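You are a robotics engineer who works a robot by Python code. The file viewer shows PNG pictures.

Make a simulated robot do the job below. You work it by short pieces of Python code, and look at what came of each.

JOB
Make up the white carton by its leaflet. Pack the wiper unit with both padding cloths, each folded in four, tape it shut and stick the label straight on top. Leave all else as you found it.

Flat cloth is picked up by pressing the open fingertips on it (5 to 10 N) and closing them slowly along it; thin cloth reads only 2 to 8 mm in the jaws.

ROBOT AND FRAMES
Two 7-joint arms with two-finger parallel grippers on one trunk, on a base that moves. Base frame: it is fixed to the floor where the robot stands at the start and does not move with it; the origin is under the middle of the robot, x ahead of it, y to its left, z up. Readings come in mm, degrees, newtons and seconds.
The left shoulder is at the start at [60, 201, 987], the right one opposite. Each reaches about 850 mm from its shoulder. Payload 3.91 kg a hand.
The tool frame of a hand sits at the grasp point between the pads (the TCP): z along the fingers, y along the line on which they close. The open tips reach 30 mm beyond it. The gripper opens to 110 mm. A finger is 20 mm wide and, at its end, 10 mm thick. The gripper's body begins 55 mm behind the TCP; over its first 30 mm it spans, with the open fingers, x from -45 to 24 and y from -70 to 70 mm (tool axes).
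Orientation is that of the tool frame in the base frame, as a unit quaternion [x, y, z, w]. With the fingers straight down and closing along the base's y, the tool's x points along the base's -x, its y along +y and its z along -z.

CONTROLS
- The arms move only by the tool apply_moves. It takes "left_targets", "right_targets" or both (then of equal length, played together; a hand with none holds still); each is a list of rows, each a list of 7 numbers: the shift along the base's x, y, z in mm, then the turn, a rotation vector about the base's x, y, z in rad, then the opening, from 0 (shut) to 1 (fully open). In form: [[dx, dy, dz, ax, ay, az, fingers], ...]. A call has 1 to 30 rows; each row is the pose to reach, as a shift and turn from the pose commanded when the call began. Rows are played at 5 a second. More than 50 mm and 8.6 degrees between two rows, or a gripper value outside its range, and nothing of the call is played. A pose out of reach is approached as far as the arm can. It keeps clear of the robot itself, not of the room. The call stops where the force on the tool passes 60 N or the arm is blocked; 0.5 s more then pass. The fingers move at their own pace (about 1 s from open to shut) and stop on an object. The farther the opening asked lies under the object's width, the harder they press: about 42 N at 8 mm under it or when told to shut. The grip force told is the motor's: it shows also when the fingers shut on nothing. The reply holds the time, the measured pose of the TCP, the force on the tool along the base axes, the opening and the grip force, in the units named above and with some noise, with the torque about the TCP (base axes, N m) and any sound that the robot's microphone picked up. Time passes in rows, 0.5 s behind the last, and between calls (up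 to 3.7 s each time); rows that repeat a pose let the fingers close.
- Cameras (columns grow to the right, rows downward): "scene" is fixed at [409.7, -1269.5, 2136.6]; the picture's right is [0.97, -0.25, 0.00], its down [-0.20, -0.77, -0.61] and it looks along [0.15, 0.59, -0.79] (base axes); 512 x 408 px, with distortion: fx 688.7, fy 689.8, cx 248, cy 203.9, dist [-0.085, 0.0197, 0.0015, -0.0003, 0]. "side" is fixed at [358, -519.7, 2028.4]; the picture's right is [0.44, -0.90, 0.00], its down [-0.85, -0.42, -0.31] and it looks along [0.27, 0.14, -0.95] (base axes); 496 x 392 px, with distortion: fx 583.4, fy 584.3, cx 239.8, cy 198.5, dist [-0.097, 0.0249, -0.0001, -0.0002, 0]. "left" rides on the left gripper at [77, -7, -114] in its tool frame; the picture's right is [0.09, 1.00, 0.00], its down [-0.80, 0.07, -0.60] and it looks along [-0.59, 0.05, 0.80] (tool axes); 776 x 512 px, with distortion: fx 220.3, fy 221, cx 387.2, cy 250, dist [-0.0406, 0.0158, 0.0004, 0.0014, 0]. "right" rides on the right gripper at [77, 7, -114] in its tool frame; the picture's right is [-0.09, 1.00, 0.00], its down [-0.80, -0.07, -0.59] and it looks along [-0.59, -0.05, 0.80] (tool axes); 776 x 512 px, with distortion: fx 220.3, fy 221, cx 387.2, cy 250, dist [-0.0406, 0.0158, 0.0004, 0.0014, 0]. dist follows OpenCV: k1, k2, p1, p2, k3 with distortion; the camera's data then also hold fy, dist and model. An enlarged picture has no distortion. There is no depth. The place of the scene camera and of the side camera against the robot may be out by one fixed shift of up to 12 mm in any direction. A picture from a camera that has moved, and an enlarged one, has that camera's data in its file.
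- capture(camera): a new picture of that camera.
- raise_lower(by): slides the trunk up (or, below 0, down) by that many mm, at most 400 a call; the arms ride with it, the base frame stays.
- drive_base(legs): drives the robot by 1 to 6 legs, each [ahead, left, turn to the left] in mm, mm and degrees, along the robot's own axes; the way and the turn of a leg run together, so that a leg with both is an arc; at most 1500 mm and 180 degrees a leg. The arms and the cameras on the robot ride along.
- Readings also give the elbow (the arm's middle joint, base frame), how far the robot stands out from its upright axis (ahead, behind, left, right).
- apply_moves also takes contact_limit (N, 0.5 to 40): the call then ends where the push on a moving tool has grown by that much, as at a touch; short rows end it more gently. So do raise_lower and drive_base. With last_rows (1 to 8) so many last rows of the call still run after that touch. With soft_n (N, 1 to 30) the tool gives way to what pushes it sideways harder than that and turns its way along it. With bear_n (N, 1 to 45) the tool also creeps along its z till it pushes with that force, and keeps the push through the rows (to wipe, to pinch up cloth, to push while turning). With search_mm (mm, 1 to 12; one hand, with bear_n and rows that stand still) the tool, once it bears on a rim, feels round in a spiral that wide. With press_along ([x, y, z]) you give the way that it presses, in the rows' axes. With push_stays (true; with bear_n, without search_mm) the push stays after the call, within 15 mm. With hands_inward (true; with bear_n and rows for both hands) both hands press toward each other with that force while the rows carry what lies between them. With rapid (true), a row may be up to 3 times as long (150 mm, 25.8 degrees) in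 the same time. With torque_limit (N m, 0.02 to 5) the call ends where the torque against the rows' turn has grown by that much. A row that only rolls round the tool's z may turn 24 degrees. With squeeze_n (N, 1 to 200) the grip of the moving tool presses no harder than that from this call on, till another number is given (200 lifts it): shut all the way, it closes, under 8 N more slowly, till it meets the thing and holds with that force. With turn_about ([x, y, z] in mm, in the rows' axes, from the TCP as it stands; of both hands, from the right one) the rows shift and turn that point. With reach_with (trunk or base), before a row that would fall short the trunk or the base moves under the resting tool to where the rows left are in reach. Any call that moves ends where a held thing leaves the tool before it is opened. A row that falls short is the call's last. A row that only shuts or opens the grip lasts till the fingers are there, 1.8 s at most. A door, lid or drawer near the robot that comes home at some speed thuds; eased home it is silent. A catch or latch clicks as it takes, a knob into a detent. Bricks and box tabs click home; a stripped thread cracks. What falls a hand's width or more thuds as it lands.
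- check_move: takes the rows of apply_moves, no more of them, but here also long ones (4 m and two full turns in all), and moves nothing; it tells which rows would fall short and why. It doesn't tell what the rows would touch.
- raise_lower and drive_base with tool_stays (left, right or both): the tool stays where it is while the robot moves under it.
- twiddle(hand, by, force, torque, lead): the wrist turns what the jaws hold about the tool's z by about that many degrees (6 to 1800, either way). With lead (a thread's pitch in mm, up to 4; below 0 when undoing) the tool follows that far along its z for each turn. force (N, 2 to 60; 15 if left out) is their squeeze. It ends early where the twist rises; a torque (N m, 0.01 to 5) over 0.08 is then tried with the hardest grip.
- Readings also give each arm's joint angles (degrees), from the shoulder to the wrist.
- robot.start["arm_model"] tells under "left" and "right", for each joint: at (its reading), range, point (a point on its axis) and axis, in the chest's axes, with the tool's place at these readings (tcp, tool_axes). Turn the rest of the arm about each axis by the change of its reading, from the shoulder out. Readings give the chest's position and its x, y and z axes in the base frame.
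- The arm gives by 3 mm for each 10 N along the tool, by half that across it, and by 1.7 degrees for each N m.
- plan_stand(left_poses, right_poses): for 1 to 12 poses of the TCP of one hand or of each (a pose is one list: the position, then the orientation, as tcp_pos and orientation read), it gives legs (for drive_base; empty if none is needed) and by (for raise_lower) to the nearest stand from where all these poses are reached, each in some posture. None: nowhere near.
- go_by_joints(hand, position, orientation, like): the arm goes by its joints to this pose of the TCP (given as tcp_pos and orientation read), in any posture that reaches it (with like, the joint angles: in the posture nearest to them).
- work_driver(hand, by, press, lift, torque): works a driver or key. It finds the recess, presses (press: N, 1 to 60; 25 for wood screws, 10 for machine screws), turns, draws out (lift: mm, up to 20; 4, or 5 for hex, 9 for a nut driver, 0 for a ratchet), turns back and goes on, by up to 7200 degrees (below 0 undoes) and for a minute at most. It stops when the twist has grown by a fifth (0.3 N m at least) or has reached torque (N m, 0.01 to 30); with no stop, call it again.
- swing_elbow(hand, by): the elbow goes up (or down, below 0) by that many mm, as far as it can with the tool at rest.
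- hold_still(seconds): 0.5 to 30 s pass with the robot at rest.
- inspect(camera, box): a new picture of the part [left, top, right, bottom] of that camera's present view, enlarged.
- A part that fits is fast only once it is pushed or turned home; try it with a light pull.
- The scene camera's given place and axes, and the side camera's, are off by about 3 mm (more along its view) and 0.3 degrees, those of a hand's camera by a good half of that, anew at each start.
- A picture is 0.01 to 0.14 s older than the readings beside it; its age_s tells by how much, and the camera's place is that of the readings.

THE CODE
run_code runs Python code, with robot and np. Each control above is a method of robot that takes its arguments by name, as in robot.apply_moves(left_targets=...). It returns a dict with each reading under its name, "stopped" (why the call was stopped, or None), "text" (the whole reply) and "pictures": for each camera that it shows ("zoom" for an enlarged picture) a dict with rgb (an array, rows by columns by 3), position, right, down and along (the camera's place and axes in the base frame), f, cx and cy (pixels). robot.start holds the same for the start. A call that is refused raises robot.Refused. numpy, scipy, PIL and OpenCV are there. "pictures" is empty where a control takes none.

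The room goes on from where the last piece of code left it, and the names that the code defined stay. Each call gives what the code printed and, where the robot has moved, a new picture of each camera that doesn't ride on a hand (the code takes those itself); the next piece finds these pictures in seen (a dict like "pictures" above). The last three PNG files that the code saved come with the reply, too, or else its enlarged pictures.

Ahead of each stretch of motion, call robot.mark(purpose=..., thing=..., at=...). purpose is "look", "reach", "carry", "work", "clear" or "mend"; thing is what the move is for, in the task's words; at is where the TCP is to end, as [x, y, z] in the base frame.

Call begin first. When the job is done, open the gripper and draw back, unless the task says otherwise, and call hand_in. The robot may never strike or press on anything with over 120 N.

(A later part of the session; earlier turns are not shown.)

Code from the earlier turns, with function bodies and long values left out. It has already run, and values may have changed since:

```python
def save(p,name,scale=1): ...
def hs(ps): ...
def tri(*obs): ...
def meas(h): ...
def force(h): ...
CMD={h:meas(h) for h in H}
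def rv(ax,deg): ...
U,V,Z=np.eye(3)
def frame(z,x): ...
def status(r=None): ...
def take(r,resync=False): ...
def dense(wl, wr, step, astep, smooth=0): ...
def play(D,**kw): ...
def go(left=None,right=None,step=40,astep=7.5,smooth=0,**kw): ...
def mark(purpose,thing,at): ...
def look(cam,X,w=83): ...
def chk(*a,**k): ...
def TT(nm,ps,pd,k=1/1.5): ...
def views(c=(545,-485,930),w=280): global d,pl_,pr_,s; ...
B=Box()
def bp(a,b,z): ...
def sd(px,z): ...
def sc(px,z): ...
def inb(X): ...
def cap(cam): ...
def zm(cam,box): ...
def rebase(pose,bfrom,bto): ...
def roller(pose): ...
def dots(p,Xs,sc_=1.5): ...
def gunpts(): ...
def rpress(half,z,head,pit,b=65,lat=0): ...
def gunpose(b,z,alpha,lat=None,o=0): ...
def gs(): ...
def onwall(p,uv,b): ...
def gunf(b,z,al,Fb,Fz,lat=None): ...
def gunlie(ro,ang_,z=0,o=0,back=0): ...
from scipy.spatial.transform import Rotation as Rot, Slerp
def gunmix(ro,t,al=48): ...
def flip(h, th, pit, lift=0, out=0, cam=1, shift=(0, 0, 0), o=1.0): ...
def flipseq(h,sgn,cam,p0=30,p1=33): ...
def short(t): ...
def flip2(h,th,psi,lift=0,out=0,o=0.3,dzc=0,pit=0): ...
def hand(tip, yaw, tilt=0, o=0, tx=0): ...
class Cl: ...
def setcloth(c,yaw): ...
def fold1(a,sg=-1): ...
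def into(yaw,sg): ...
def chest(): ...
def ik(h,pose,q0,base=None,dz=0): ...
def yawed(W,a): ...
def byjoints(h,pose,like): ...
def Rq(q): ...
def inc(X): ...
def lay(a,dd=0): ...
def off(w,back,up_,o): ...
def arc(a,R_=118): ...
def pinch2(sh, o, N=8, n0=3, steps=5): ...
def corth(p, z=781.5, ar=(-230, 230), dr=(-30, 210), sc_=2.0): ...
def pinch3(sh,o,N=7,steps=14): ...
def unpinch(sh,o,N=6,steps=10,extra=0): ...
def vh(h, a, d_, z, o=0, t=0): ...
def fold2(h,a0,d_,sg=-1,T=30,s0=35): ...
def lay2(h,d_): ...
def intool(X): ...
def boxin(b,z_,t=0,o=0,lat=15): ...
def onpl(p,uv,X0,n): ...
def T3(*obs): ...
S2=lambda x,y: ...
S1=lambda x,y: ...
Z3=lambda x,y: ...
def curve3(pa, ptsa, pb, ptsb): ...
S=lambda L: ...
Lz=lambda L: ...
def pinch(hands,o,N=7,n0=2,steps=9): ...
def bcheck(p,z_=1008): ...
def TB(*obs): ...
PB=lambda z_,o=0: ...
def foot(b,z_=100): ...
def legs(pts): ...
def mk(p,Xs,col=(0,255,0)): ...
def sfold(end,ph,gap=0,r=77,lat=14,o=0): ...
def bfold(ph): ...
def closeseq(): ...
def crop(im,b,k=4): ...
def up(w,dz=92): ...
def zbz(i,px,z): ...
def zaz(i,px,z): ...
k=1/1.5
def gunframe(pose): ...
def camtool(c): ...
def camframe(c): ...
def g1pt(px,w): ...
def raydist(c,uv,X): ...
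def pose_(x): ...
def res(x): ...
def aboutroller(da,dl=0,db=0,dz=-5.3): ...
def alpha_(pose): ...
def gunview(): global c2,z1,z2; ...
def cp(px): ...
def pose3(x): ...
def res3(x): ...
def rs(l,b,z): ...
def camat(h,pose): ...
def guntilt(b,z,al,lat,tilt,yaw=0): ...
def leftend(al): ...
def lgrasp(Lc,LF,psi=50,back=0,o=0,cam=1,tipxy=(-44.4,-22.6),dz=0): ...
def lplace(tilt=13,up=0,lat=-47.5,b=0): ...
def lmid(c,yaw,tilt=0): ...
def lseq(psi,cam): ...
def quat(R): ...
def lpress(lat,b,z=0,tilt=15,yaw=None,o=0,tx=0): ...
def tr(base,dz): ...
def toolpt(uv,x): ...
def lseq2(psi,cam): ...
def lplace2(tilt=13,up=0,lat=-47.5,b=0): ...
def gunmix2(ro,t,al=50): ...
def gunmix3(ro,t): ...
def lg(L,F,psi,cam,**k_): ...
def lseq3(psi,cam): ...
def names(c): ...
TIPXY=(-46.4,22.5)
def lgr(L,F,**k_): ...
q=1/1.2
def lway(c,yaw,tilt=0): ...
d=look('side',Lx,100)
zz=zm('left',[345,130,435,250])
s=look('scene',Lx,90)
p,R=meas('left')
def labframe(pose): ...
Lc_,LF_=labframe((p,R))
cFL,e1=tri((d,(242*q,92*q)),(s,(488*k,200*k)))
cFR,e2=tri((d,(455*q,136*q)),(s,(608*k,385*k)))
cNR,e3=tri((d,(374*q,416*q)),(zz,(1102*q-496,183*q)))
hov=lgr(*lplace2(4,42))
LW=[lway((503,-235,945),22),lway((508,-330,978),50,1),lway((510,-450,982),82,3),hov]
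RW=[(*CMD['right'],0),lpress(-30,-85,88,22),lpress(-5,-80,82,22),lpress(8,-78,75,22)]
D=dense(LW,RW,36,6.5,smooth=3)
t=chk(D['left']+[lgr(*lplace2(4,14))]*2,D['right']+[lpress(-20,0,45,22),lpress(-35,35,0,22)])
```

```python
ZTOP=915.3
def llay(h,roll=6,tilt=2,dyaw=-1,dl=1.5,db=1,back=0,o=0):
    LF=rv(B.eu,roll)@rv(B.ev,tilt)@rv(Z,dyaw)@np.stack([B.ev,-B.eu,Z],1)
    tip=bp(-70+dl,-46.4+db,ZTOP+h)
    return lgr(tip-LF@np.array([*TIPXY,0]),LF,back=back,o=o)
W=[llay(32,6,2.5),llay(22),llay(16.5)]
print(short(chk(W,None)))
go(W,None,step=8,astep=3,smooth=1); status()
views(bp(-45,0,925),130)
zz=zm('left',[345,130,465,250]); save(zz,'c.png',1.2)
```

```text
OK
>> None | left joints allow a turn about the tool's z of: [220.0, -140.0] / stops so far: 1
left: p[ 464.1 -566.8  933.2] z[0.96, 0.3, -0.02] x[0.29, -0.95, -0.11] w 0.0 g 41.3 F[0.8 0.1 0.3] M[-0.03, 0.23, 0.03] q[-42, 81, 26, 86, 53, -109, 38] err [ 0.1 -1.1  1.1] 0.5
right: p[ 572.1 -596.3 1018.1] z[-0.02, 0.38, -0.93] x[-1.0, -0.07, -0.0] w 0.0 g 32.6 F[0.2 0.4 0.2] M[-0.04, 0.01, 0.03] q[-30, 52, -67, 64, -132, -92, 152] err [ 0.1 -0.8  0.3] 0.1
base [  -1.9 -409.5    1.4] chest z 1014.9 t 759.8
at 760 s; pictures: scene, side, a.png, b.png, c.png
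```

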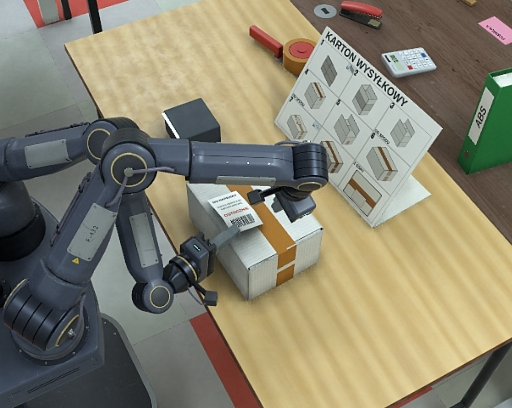

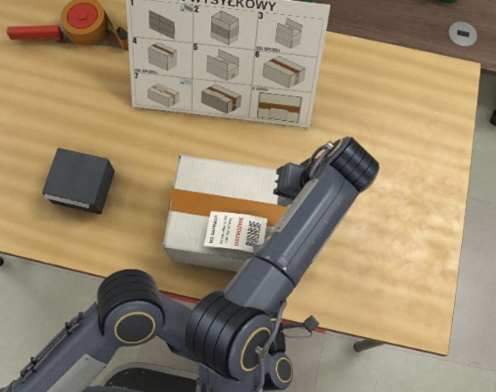

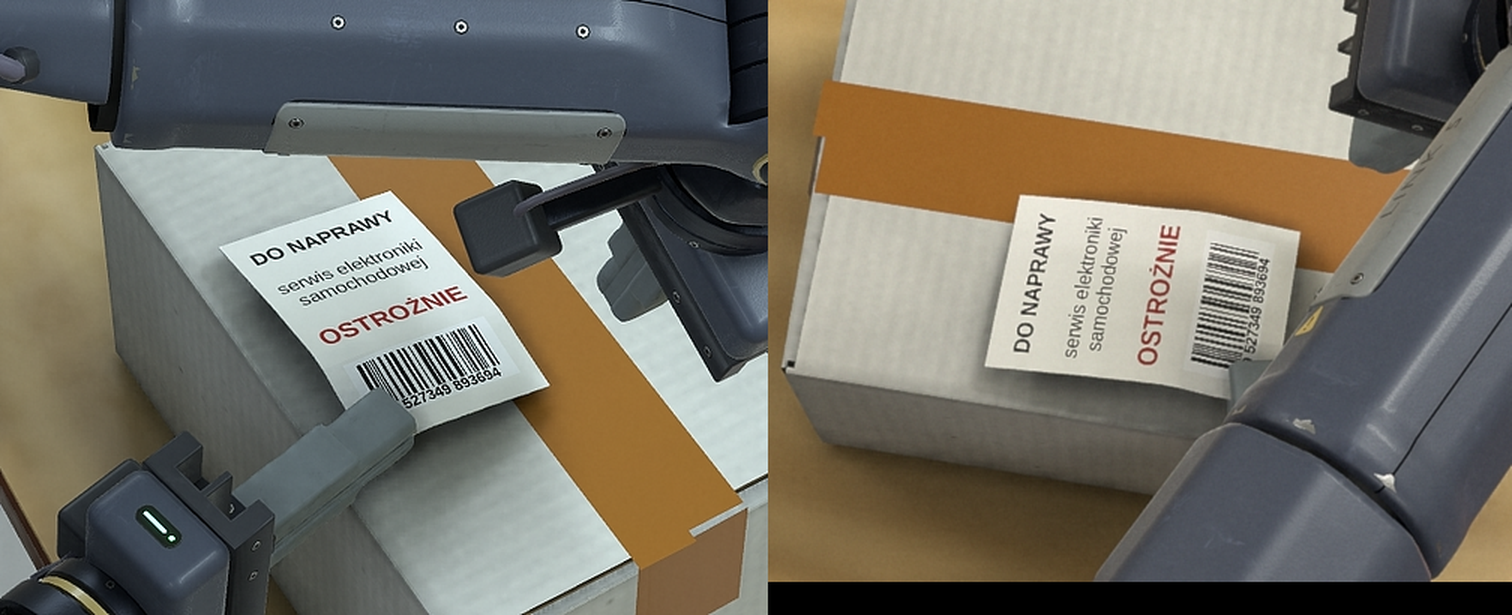

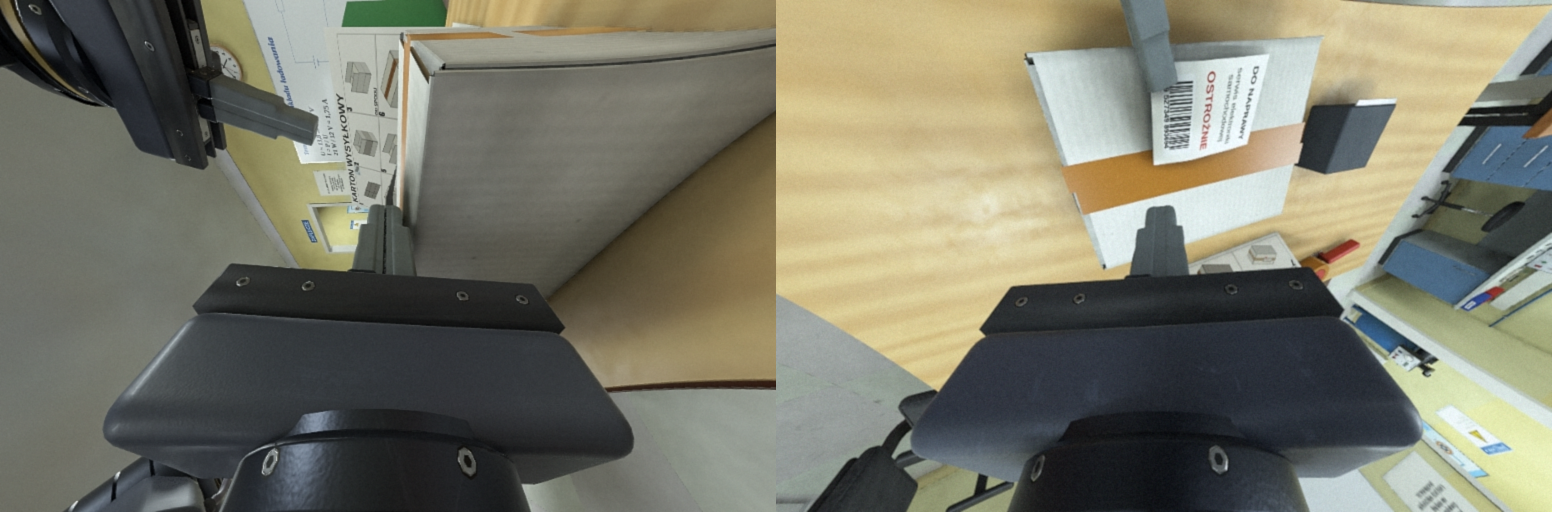

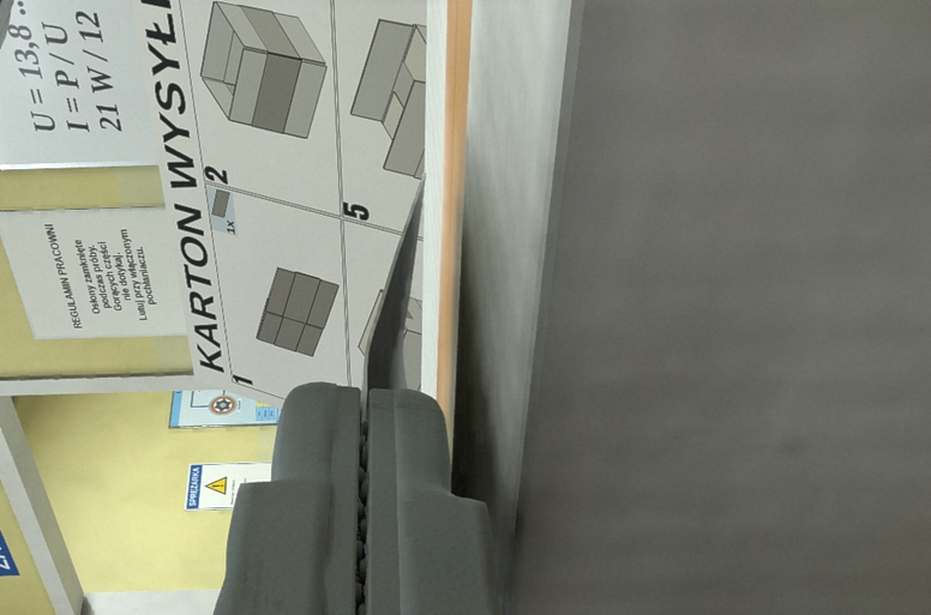

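```python
C={}
for nm,a_,b_ in (('near-left',(219,246),(985,367)),('far-left',(389,191),(1020,195)),('far-right',(549,386),(1300,232))): C[nm]=inb(TT(nm,a_,b_)); print(C[nm])
e=C['far-left']-C['far-right']; f=C['far-left']-C['near-left']; print('long edge',np.degrees(np.arctan2(-e[0],e[1])),'end edge',np.degrees(np.arctan2(f[1],f[0])))
for nm,a_,b_ in (('OSTR O',(328,337),(1148,357)),('E',(461,294),(1172,231))): print(inb(TT(nm,a_,b_)))
for tl in (22,10,0):
  for yw in (None,-20,20):
    print(tl,yw,short(chk(None,[lpress(-20,0,50,tl,yw),lpress(-30,38,15,tl,yw),lpress(-30,38,-3,tl,yw),lpress(-70,38,-3,tl,yw)])))
```

```text
near-left [ 468.4 -459.   930.5] [0.5, 0.5]
[-86.3  53.9 930.5]
far-left [ 542.8 -453.7  914.7] [0.0, 0.0]
[-11.6  54.2 914.7]
far-right [ 551.4 -566.3  919.7] [0.0, 0.0]
[-10.6 -58.7 919.7]
long edge 0.5395763518747779 end edge 0.2168909755223521
OSTR O [ 484.3 -519.9  936.6] [0.1, 0.1]
[-74.4  -8.  936.6]
E [ 539.9 -517.   924.7] [0.8, 0.8]
[-18.8  -8.8 924.7]
22 None OK
22 -20 OK
22 20 OK
10 None OK
10 -20 right: row 1, 2, 3, 4 (row 1: the arm would meet the other arm; short by 10.0 mm and 3.0 degrees
10 20 OK
0 None right: row 3 (row 3: the arm would meet the other arm; short by 18.0 mm and 0.0 degrees
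0 -20 right: row 1, 2, 3, 4 (row 1: the arm would meet the other arm; short by 26.0 mm and 9.0 degrees
0 20 OK
at 760 s; pictures: scene, side
```

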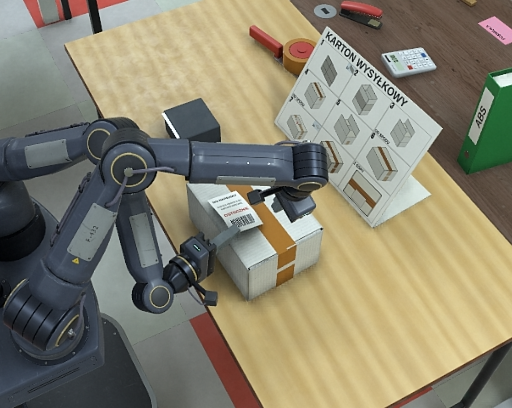

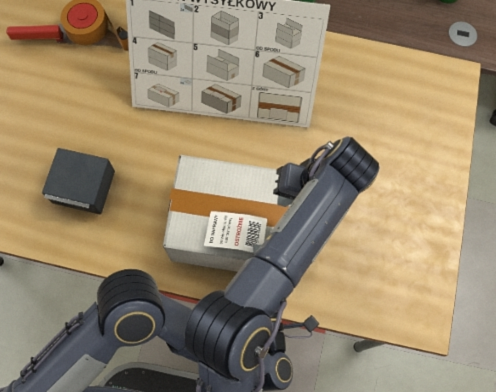

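```python
PT=16
W=[lpress(-14,0,52,20),lpress(-26,38,28,PT),lpress(-27,41,14,PT)]
D=dense(None,W,25,5,smooth=2); t=chk(None,D['right']+[lpress(-27,41,-4,PT)]); print(t[:200])
if t.startswith('every'):
    mark('work','label: press it on',lpress(-27,41,0,PT)[0])
    play(D)
    go(None,[lpress(-27,41,-4,PT)],step=4,contact_limit=7); status()
    pm,Rm=meas('right'); print(inb(pm+30*Rm[:,2]))
    views(bp(-45,0,925),130)
    zz=zm('left',[345,130,465,250]); save(zz,'c.png',1.2)
```

```text
every row is in reach
>> None | right joints allow a turn about the tool's z of: [10.0, -350.0] / stops so far: 1
>> stopped in row 5 (right hand): the force on the tool changed by as much as was asked; the commanded pose now lies on the row's line, as far along as the tool got | right joints allow a turn about the tool's z of: [10.0, -350.0] / stops so far: 1 / stopped in row 5 (right hand): the force on the tool changed by as much as was asked; the commanded pose now lies on the row's line, as far along as the tool got
left: p[ 464.2 -565.9  933.1] z[0.95, 0.3, -0.02] x[0.29, -0.95, -0.11] w 0.0 g 41.5 F[0.6 0.4 0.4] M[-0.04, 0.26, 0.01] q[-42, 81, 26, 86, 53, -109, 38] err [ 0.2 -0.2  1. ] 0.5
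right: p[ 529.6 -476.7  946.4] z[-0.02, 0.28, -0.96] x[-1.0, -0.07, -0.0] w 0.0 g 32.8 F[0.6 0.5 1.4] M[-0.04, 0.04, 0.02] q[-49, 59, -67, 81, -130, -75, 157] err [0. 0. 0.] 0.0
base [  -1.9 -409.5    1.4] chest z 1014.8 t 763.0
[-26.2  40.4 917.6]
at 763 s; pictures: scene, side, a.png, b.png, c.png
```

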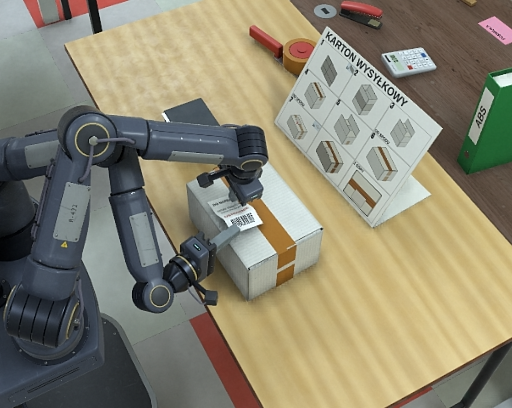

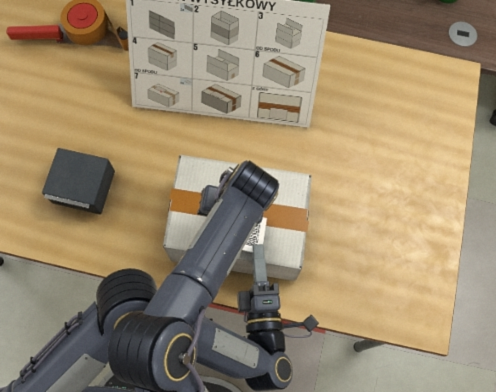

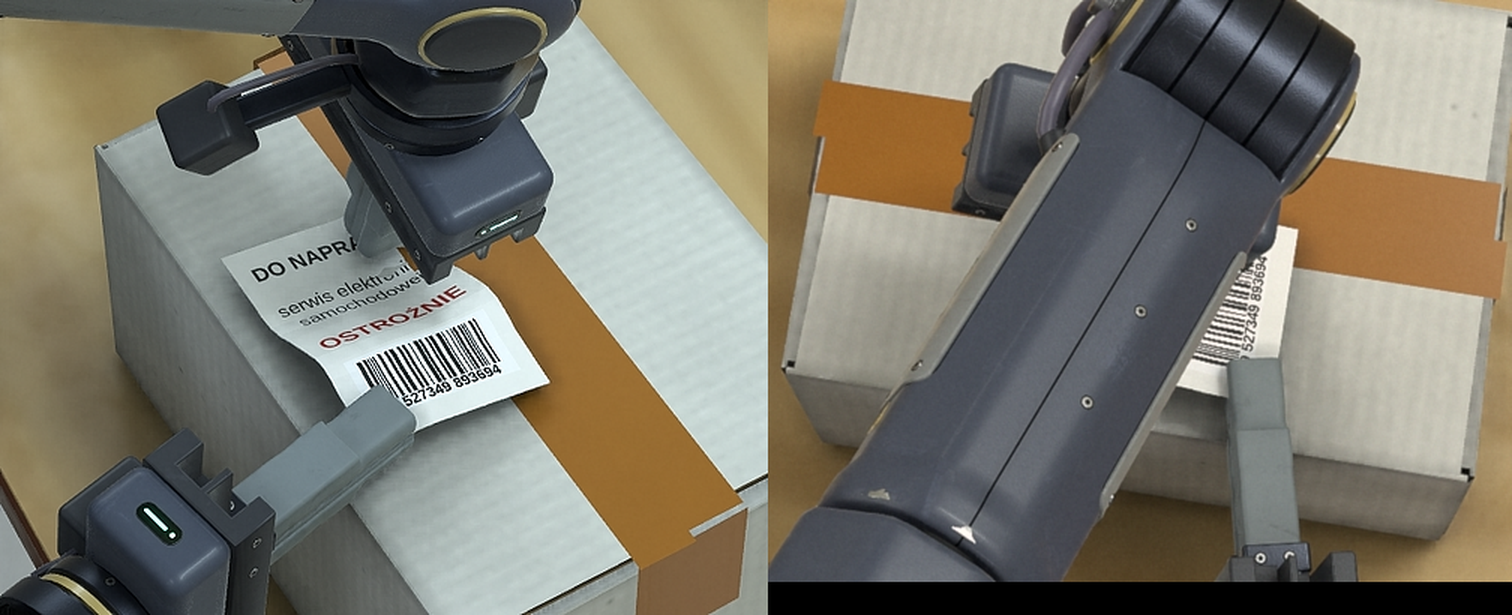

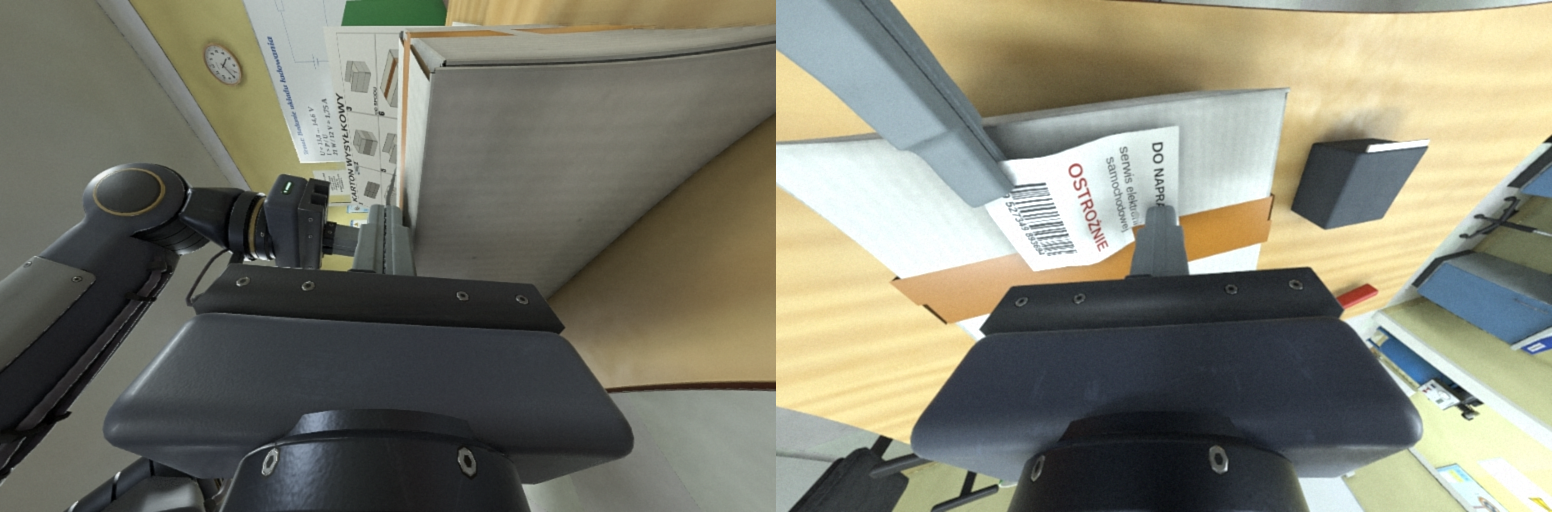

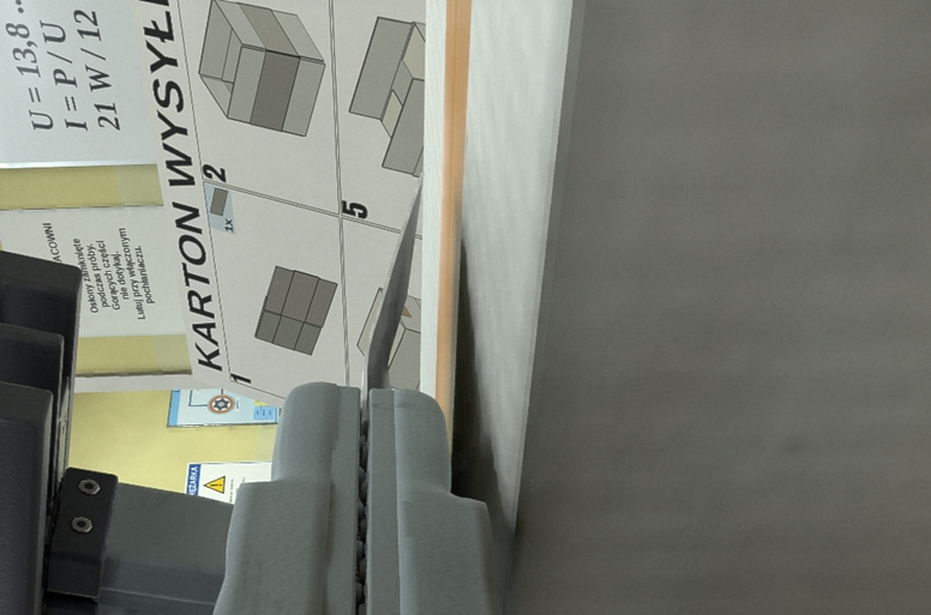

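```python
r=take(robot.apply_moves(right_targets=[[0,0,-2,0,0,0,0]]*3,bear_n=8,press_along=[0,0,-1],push_stays=True))
CMD['right']=(meas('right')[0]-0.36*force('right')[2]*Z,CMD['right'][1]); print(force('right'))
W=[llay(19,4,2.5),llay(21,3,3,o=.13),llay(21,3,3,o=.13),llay(20,3,3,back=10,o=.13),llay(20,3,3,back=24,o=.13)]
print(short(chk(W+[llay(24,3,3,back=50,o=.13)],None)))
mark('clear','label',W[-1][0])
play({'left':W}); status()
views(bp(-45,0,925),130)
```

```text
>> None | right joints allow a turn about the tool's z of: [10.0, -350.0] / stops so far: 1
[ 1.8 -0.6  8.3]
OK
>> None | left joints allow a turn about the tool's z of: [0.0, -130.0] / stops so far: 1
left: p[ 441.4 -572.9  938.6] z[0.95, 0.3, -0.05] x[0.29, -0.95, -0.07] w 14.0 g 0.1 F[ 0.3  0.  -0.1] M[-0.02, 0.18, 0.03] q[-43, 80, 29, 87, 55, -111, 40] err [ 0.3 -0.3  1.2] 0.7
right: p[ 528.6 -476.7  945.8] z[-0.01, 0.28, -0.96] x[-1.0, -0.07, -0.0] w 0.0 g 32.8 F[-0.3 -0.4  8.1] M[-0.04, 0.08, 0.02] q[-49, 59, -67, 81, -130, -74, 157] err [-0.8  0.1  3. ] 0.2
base [  -1.9 -409.6    1.4] chest z 1015.4 t 765.2
at 765 s; pictures: scene, side, a.png, b.png
```

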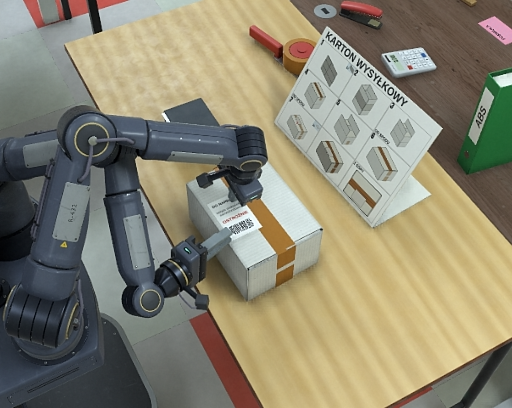

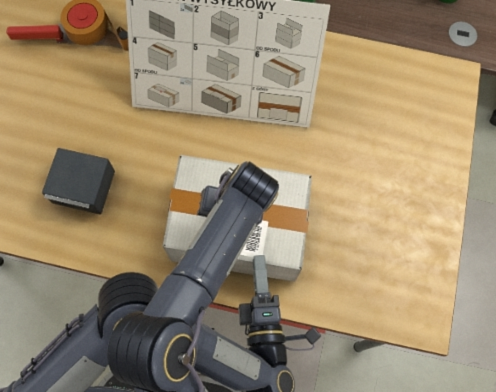

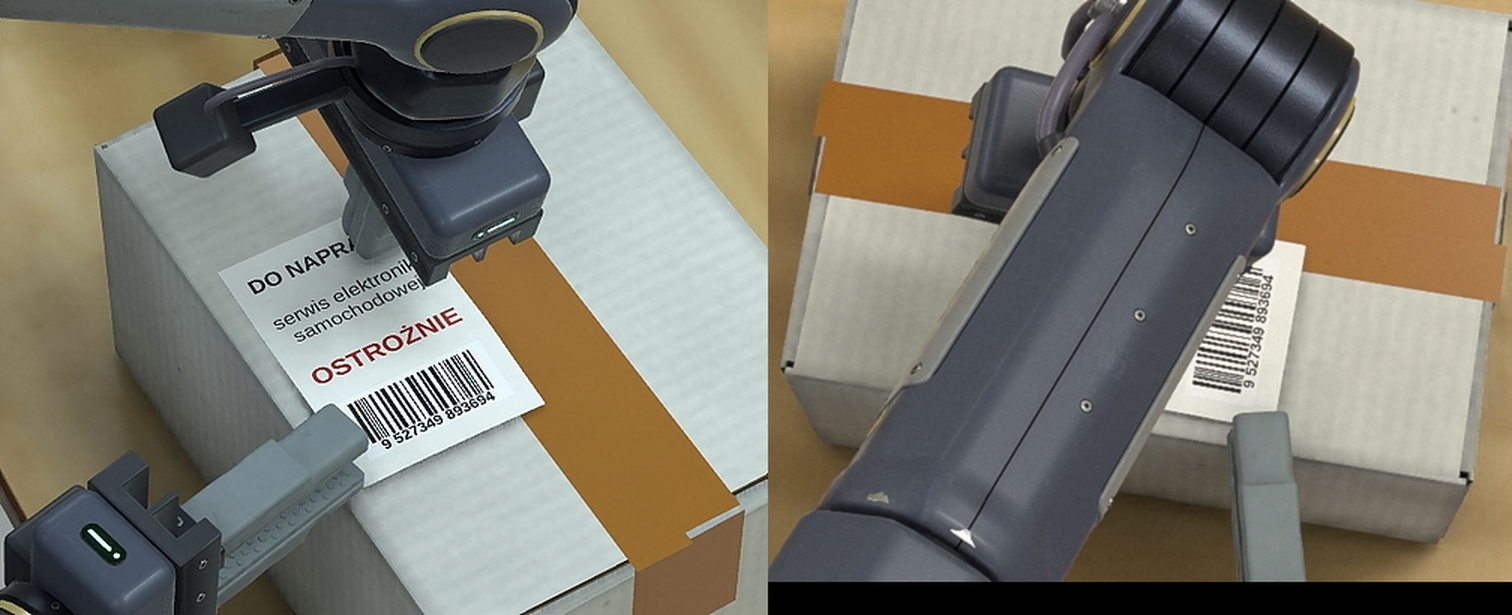

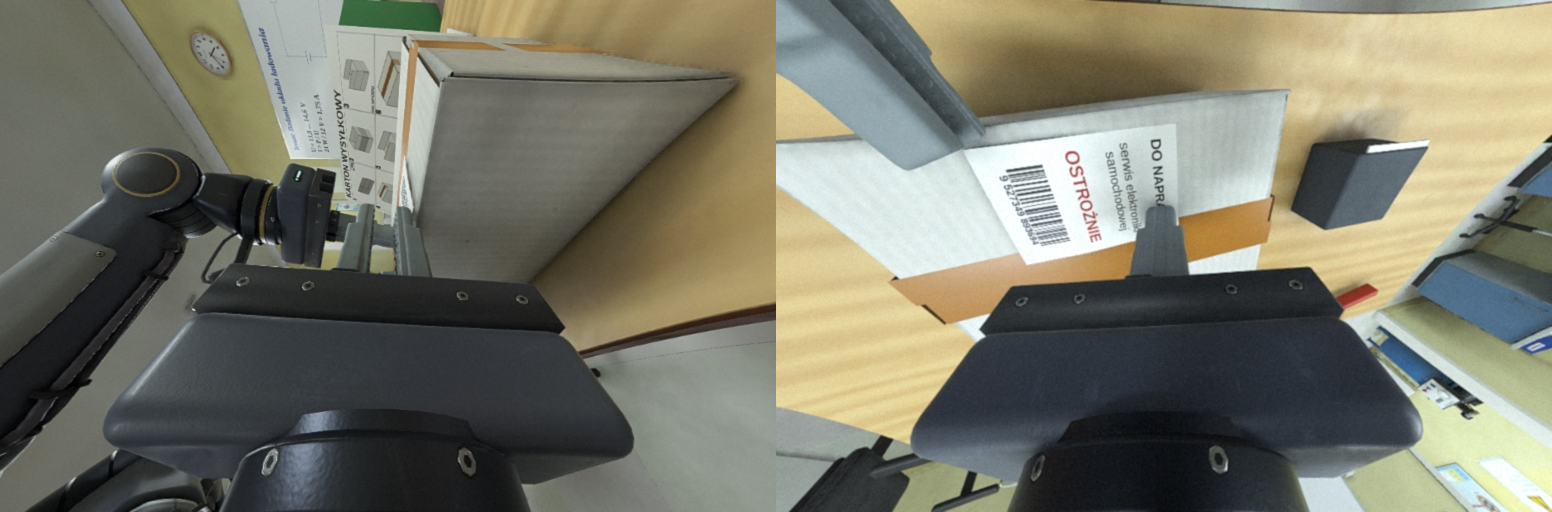

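```python
cs_={'near-left':sc((218,270),916),'far-right':sc((544,405),916),'near-right':sc((364,486),916)}
for n_,X in cs_.items(): print(n_,inb(X))
print(inb(TT('far-right',(544,405),(1305,244))))
print('tape',[inb(sd(px,915.3)) for px in ((816,192),(955,212),(1300,268),(1495,297))])
zz=zm('left',[370,110,440,250]); z5=look('scene',bp(-48,-35,916),45); z6=look('right',bp(-48,-10,916),260)
save(hs([zz,z6]),'a.png'); save(z5,'b.png',1.8)
```

```text
near-left [-86.7  54.3 916. ]
far-right [-15.3 -62.9 916. ]
near-right [-90.1 -59.3 916. ]
far-right [ 548.4 -569.1  913.5] [0.4, 0.4]
[-13.8 -61.4 913.5]
tape [array([-23.4, 135. , 915.3]), array([-22.9,  78.5, 915.3]), array([-24. , -60.9, 915.3]), array([ -23.6, -138.8,  915.3])]
at 765 s; pictures: a.png, b.png
```

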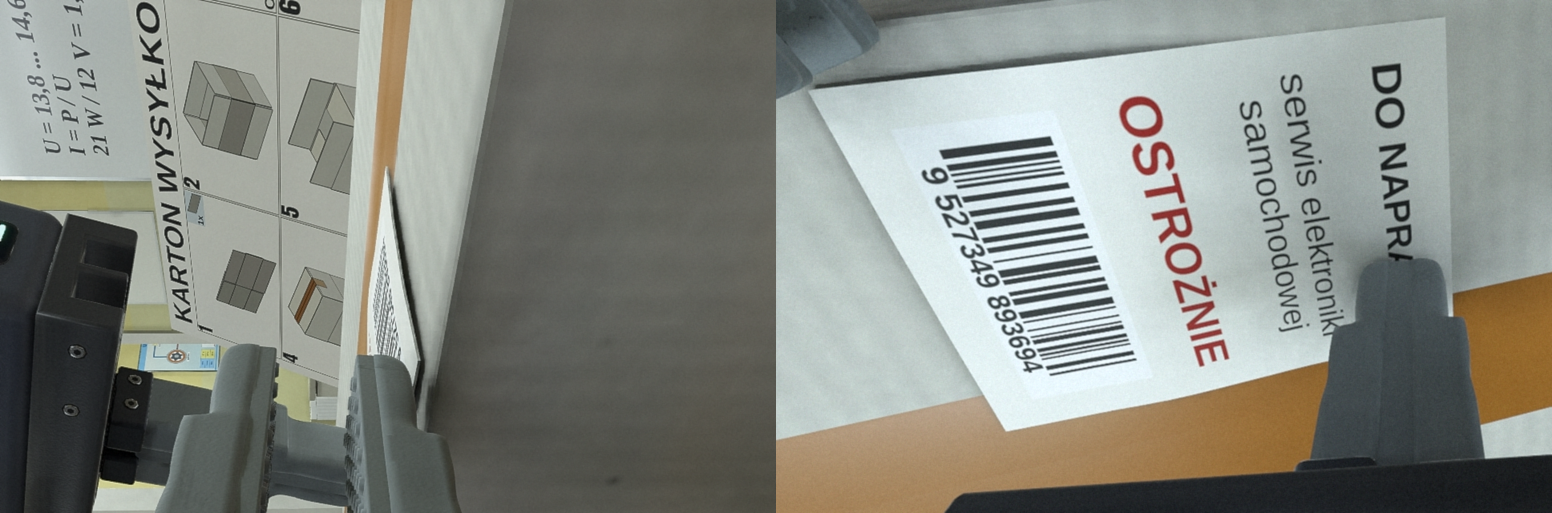

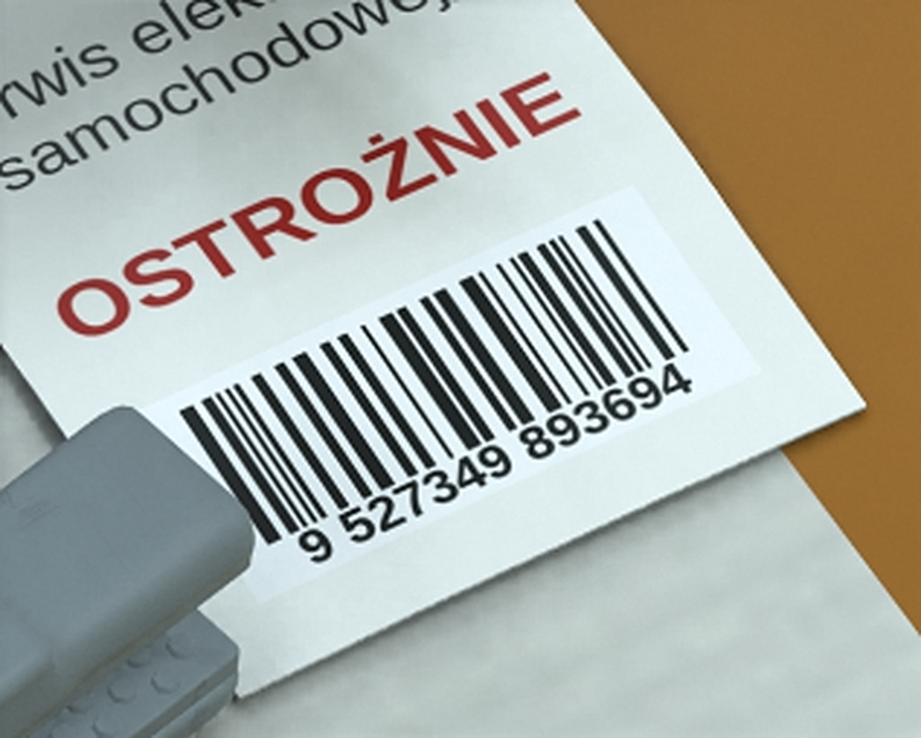

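```python
def pat(lat,b,z,o=.43): return lpress(lat,b,z,0,B.yaw+1.3,o)
pats=[(-24,11),(-24.7,-19),(-50.9,-19),(-50.2,11),(-76.4,11),(-77.1,-19)]
pL,RL=CMD['left']; Rend=frame([.75,-.1,-.65],[-.1,-1,0]); Rm=Slerp([0,1],Rot.from_matrix([RL,Rend]))
LW=[llay(26,3,3,back=52,o=.2),(np.array([385,-480,955.]),Rm(.3).as_matrix(),.6),(np.array([375,-260,990.]),Rm(1).as_matrix(),1.0)]
RW=[lpress(-27,41,12,PT),lpress(-25,28,16,9,None,.25),pat(*pats[0],9)]
D=dense(LW,RW,32,6,smooth=2); print(len(D['left']),chk(D['left'],D['right'])[:300])
print(chk(LW+[LW[-1]]*6,RW+[pat(*x,-4) for x in pats])[:300])
```

```text
12 every row is in reach
every row is in reach
at 765 s; pictures: scene, side
```

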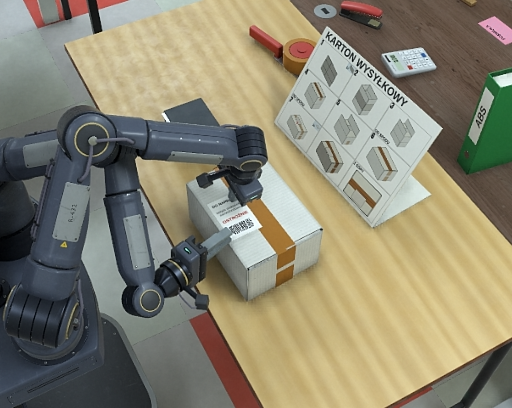

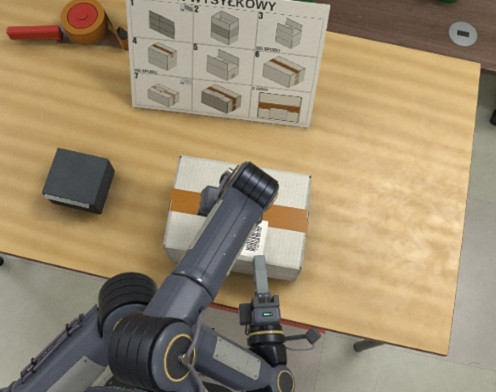

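```python
mark('clear','label (left hand)',LW[-1][0])
play(D)
mark('work','label: press it on all over',pat(*pats[0],0)[0])
play({'right':[pat(*pats[0],2),pat(*pats[0],-3.5),pat(*pats[0],-3.5)]}); status()
pm,Rm_=meas('right'); print(inb(pm+30*Rm_[:,2]))
z6=look('right',bp(-48,-5,916),300); z5=look('scene',bp(-48,-10,916),70); save(hs([z6,z5]),'a.png',1.2)
```

```text
>> None | left joints allow a turn about the tool's z of: [180.0, -160.0] / right joints allow a turn about the tool's z of: [20.0, -350.0] / stops so far: 1
>> None | right joints allow a turn about the tool's z of: [20.0, -350.0] / stops so far: 1
left: p[ 374.8 -260.5  991.6] z[0.75, -0.1, -0.66] x[-0.12, -0.99, 0.01] w 109.7 g 0.0 F[ 0.5  0.2 -0.1] M[0.0, 0.13, -0.02] q[9, -2, 32, 144, 76, -24, 12] err [-0.2 -0.5  1.6] 0.5
right: p[ 533.1 -498.   945.1] z[-0.0, 0.0, -1.0] x[-1.0, -0.09, 0.0] w 47.8 g 0.0 F[ 1.7 -0.2  9.8] M[0.05, 0.07, 0.0] q[-54, 68, -78, 78, -133, -77, 159] err [-0.3 -0.4  3.3] 0.3
base [  -1.9 -409.5    1.4] chest z 1015.0 t 769.7
[-24.4  10.6 915.1]
at 770 s; pictures: scene, side, a.png
```

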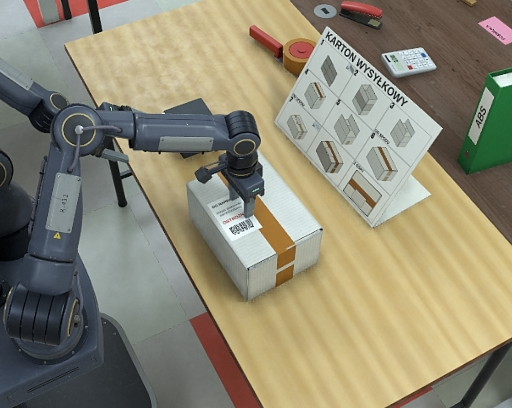

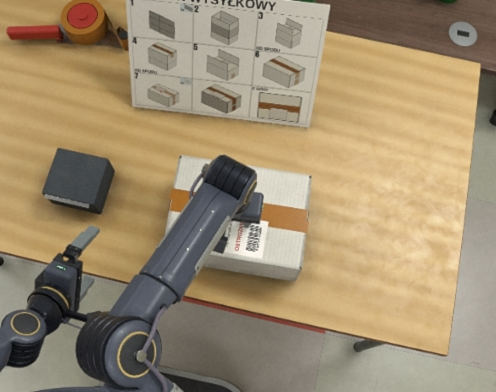

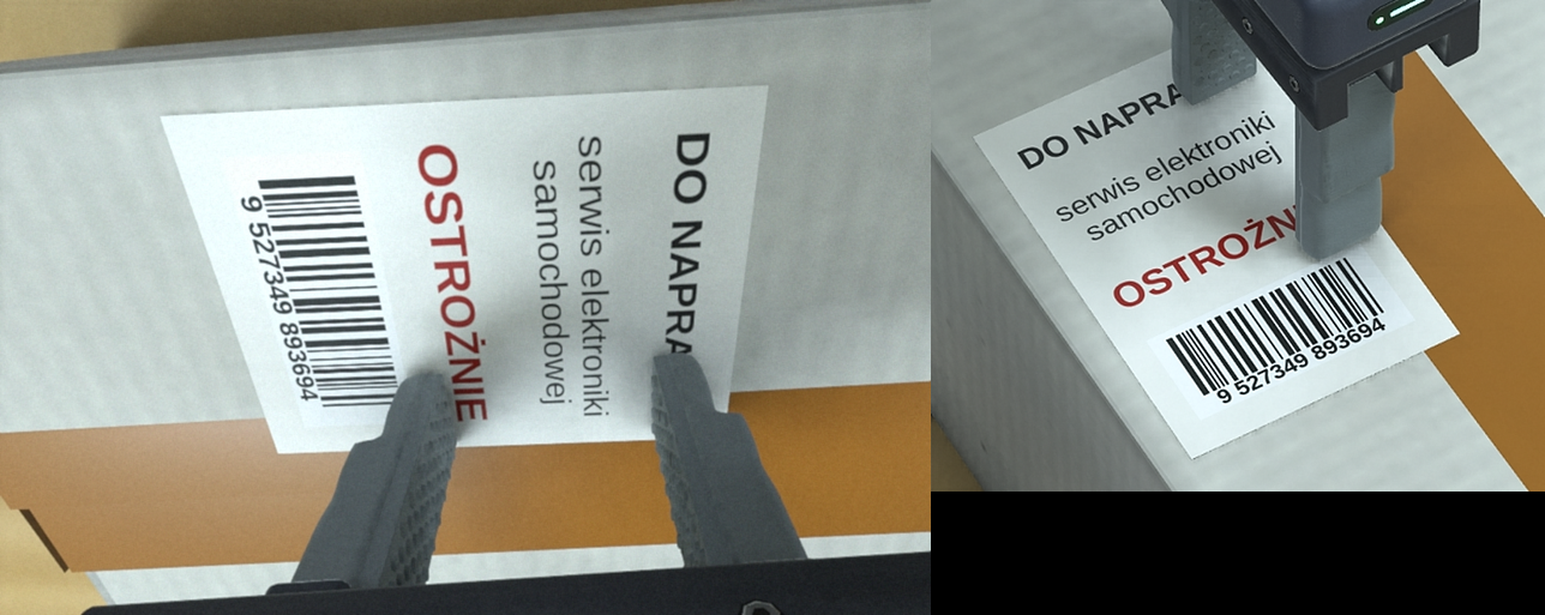

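```python
rows=[]; prev=pats[0]
for x in pats[1:]:
    rows+=[pat(*prev,6),pat(*x,6),pat(*x,-3.5),pat(*x,-3.5)]; prev=x
t=chk(None,rows); print(t[:100])
mark('work','label: press it on all over',rows[-1][0])
play({'right':rows}); status()
z6=look('right',bp(-48,-5,916),300); z5=look('scene',bp(-48,-10,916),70); save(hs([z6,z5]),'a.png',1.2)
rest=hand((450,-760,1010),0,15,1.0)
RW=[pat(*pats[-1],25),(np.array([470,-620,1020.]),hand((0,0,0),2,8)[1],.8),rest]
D=dense(None,RW,38,6,smooth=2); print(chk(None,D['right'])[:200])
```

```text
every row is in reach
>> None | right joints allow a turn about the tool's z of: [30.0, -340.0] / stops so far: 1
left: p[ 374.7 -260.4  991.7] z[0.75, -0.1, -0.66] x[-0.12, -0.99, 0.01] w 109.7 g 0.1 F[0.1 0.2 0.4] M[0.01, 0.16, -0.03] q[9, -2, 32, 143, 76, -24, 12] err [-0.3 -0.4  1.7] 0.5
right: p[ 482.1 -531.7  945.1] z[-0.0, 0.0, -1.0] x[-1.0, -0.09, 0.0] w 48.1 g 0.0 F[ 0.7  0.3 10.6] M[0.09, 0.08, 0.02] q[-60, 63, -81, 93, -135, -72, 152] err [-0.3 -0.6  3.3] 0.3
base [  -1.9 -409.5    1.4] chest z 1015.1 t 773.9
every row is in reach
at 774 s; pictures: scene, side, a.png
```

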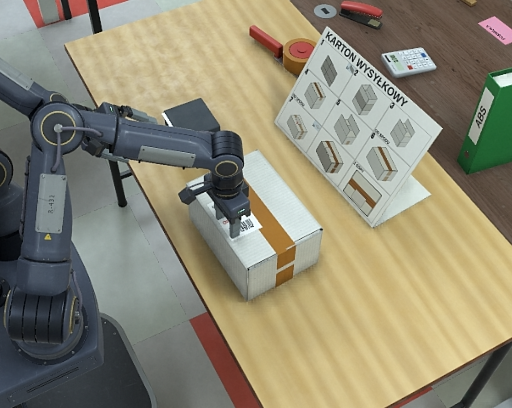

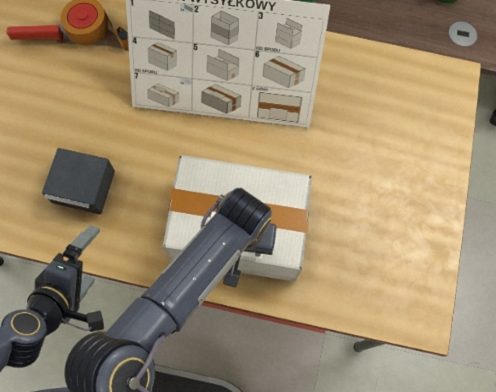

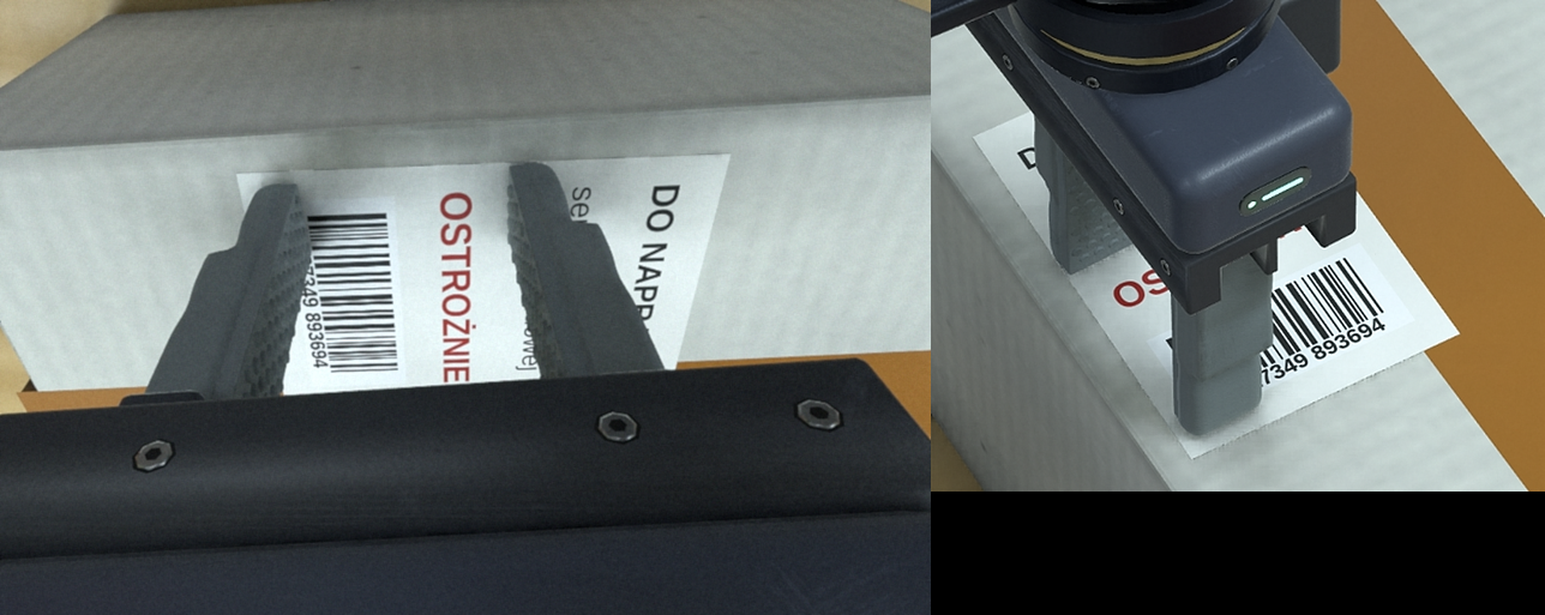

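```python
mark('clear','carton',rest[0])
play(D); status()
views(bp(0,0,900),190)
z5=look('side',bp(-45,-3,915),90); save(z5,'c.png',2)
```

```text
>> None | right joints allow a turn about the tool's z of: [60.0, -310.0] / stops so far: 1
left: p[ 375.1 -261.2  991.5] z[0.75, -0.1, -0.66] x[-0.12, -0.99, 0.01] w 109.7 g 0.3 F[ 0.1  0.1 -0.1] M[0.01, 0.11, -0.02] q[9, -2, 32, 144, 76, -24, 12] err [ 0.1 -1.2  1.5] 0.6
right: p[ 449.9 -768.7 1038.1] z[-0.01, 0.26, -0.97] x[-1.0, -0.0, 0.01] w 109.9 g 0.0 F[0.4 0.6 0.1] M[-0.07, 0.04, 0.02] q[-31, 40, -86, 81, -143, -90, 130] err [-0.1 -0.9 -0.9] 0.4
base [  -1.9 -409.5    1.4] chest z 1015.0 t 776.0
at 776 s; pictures: scene, side, a.png, b.png, c.png
```

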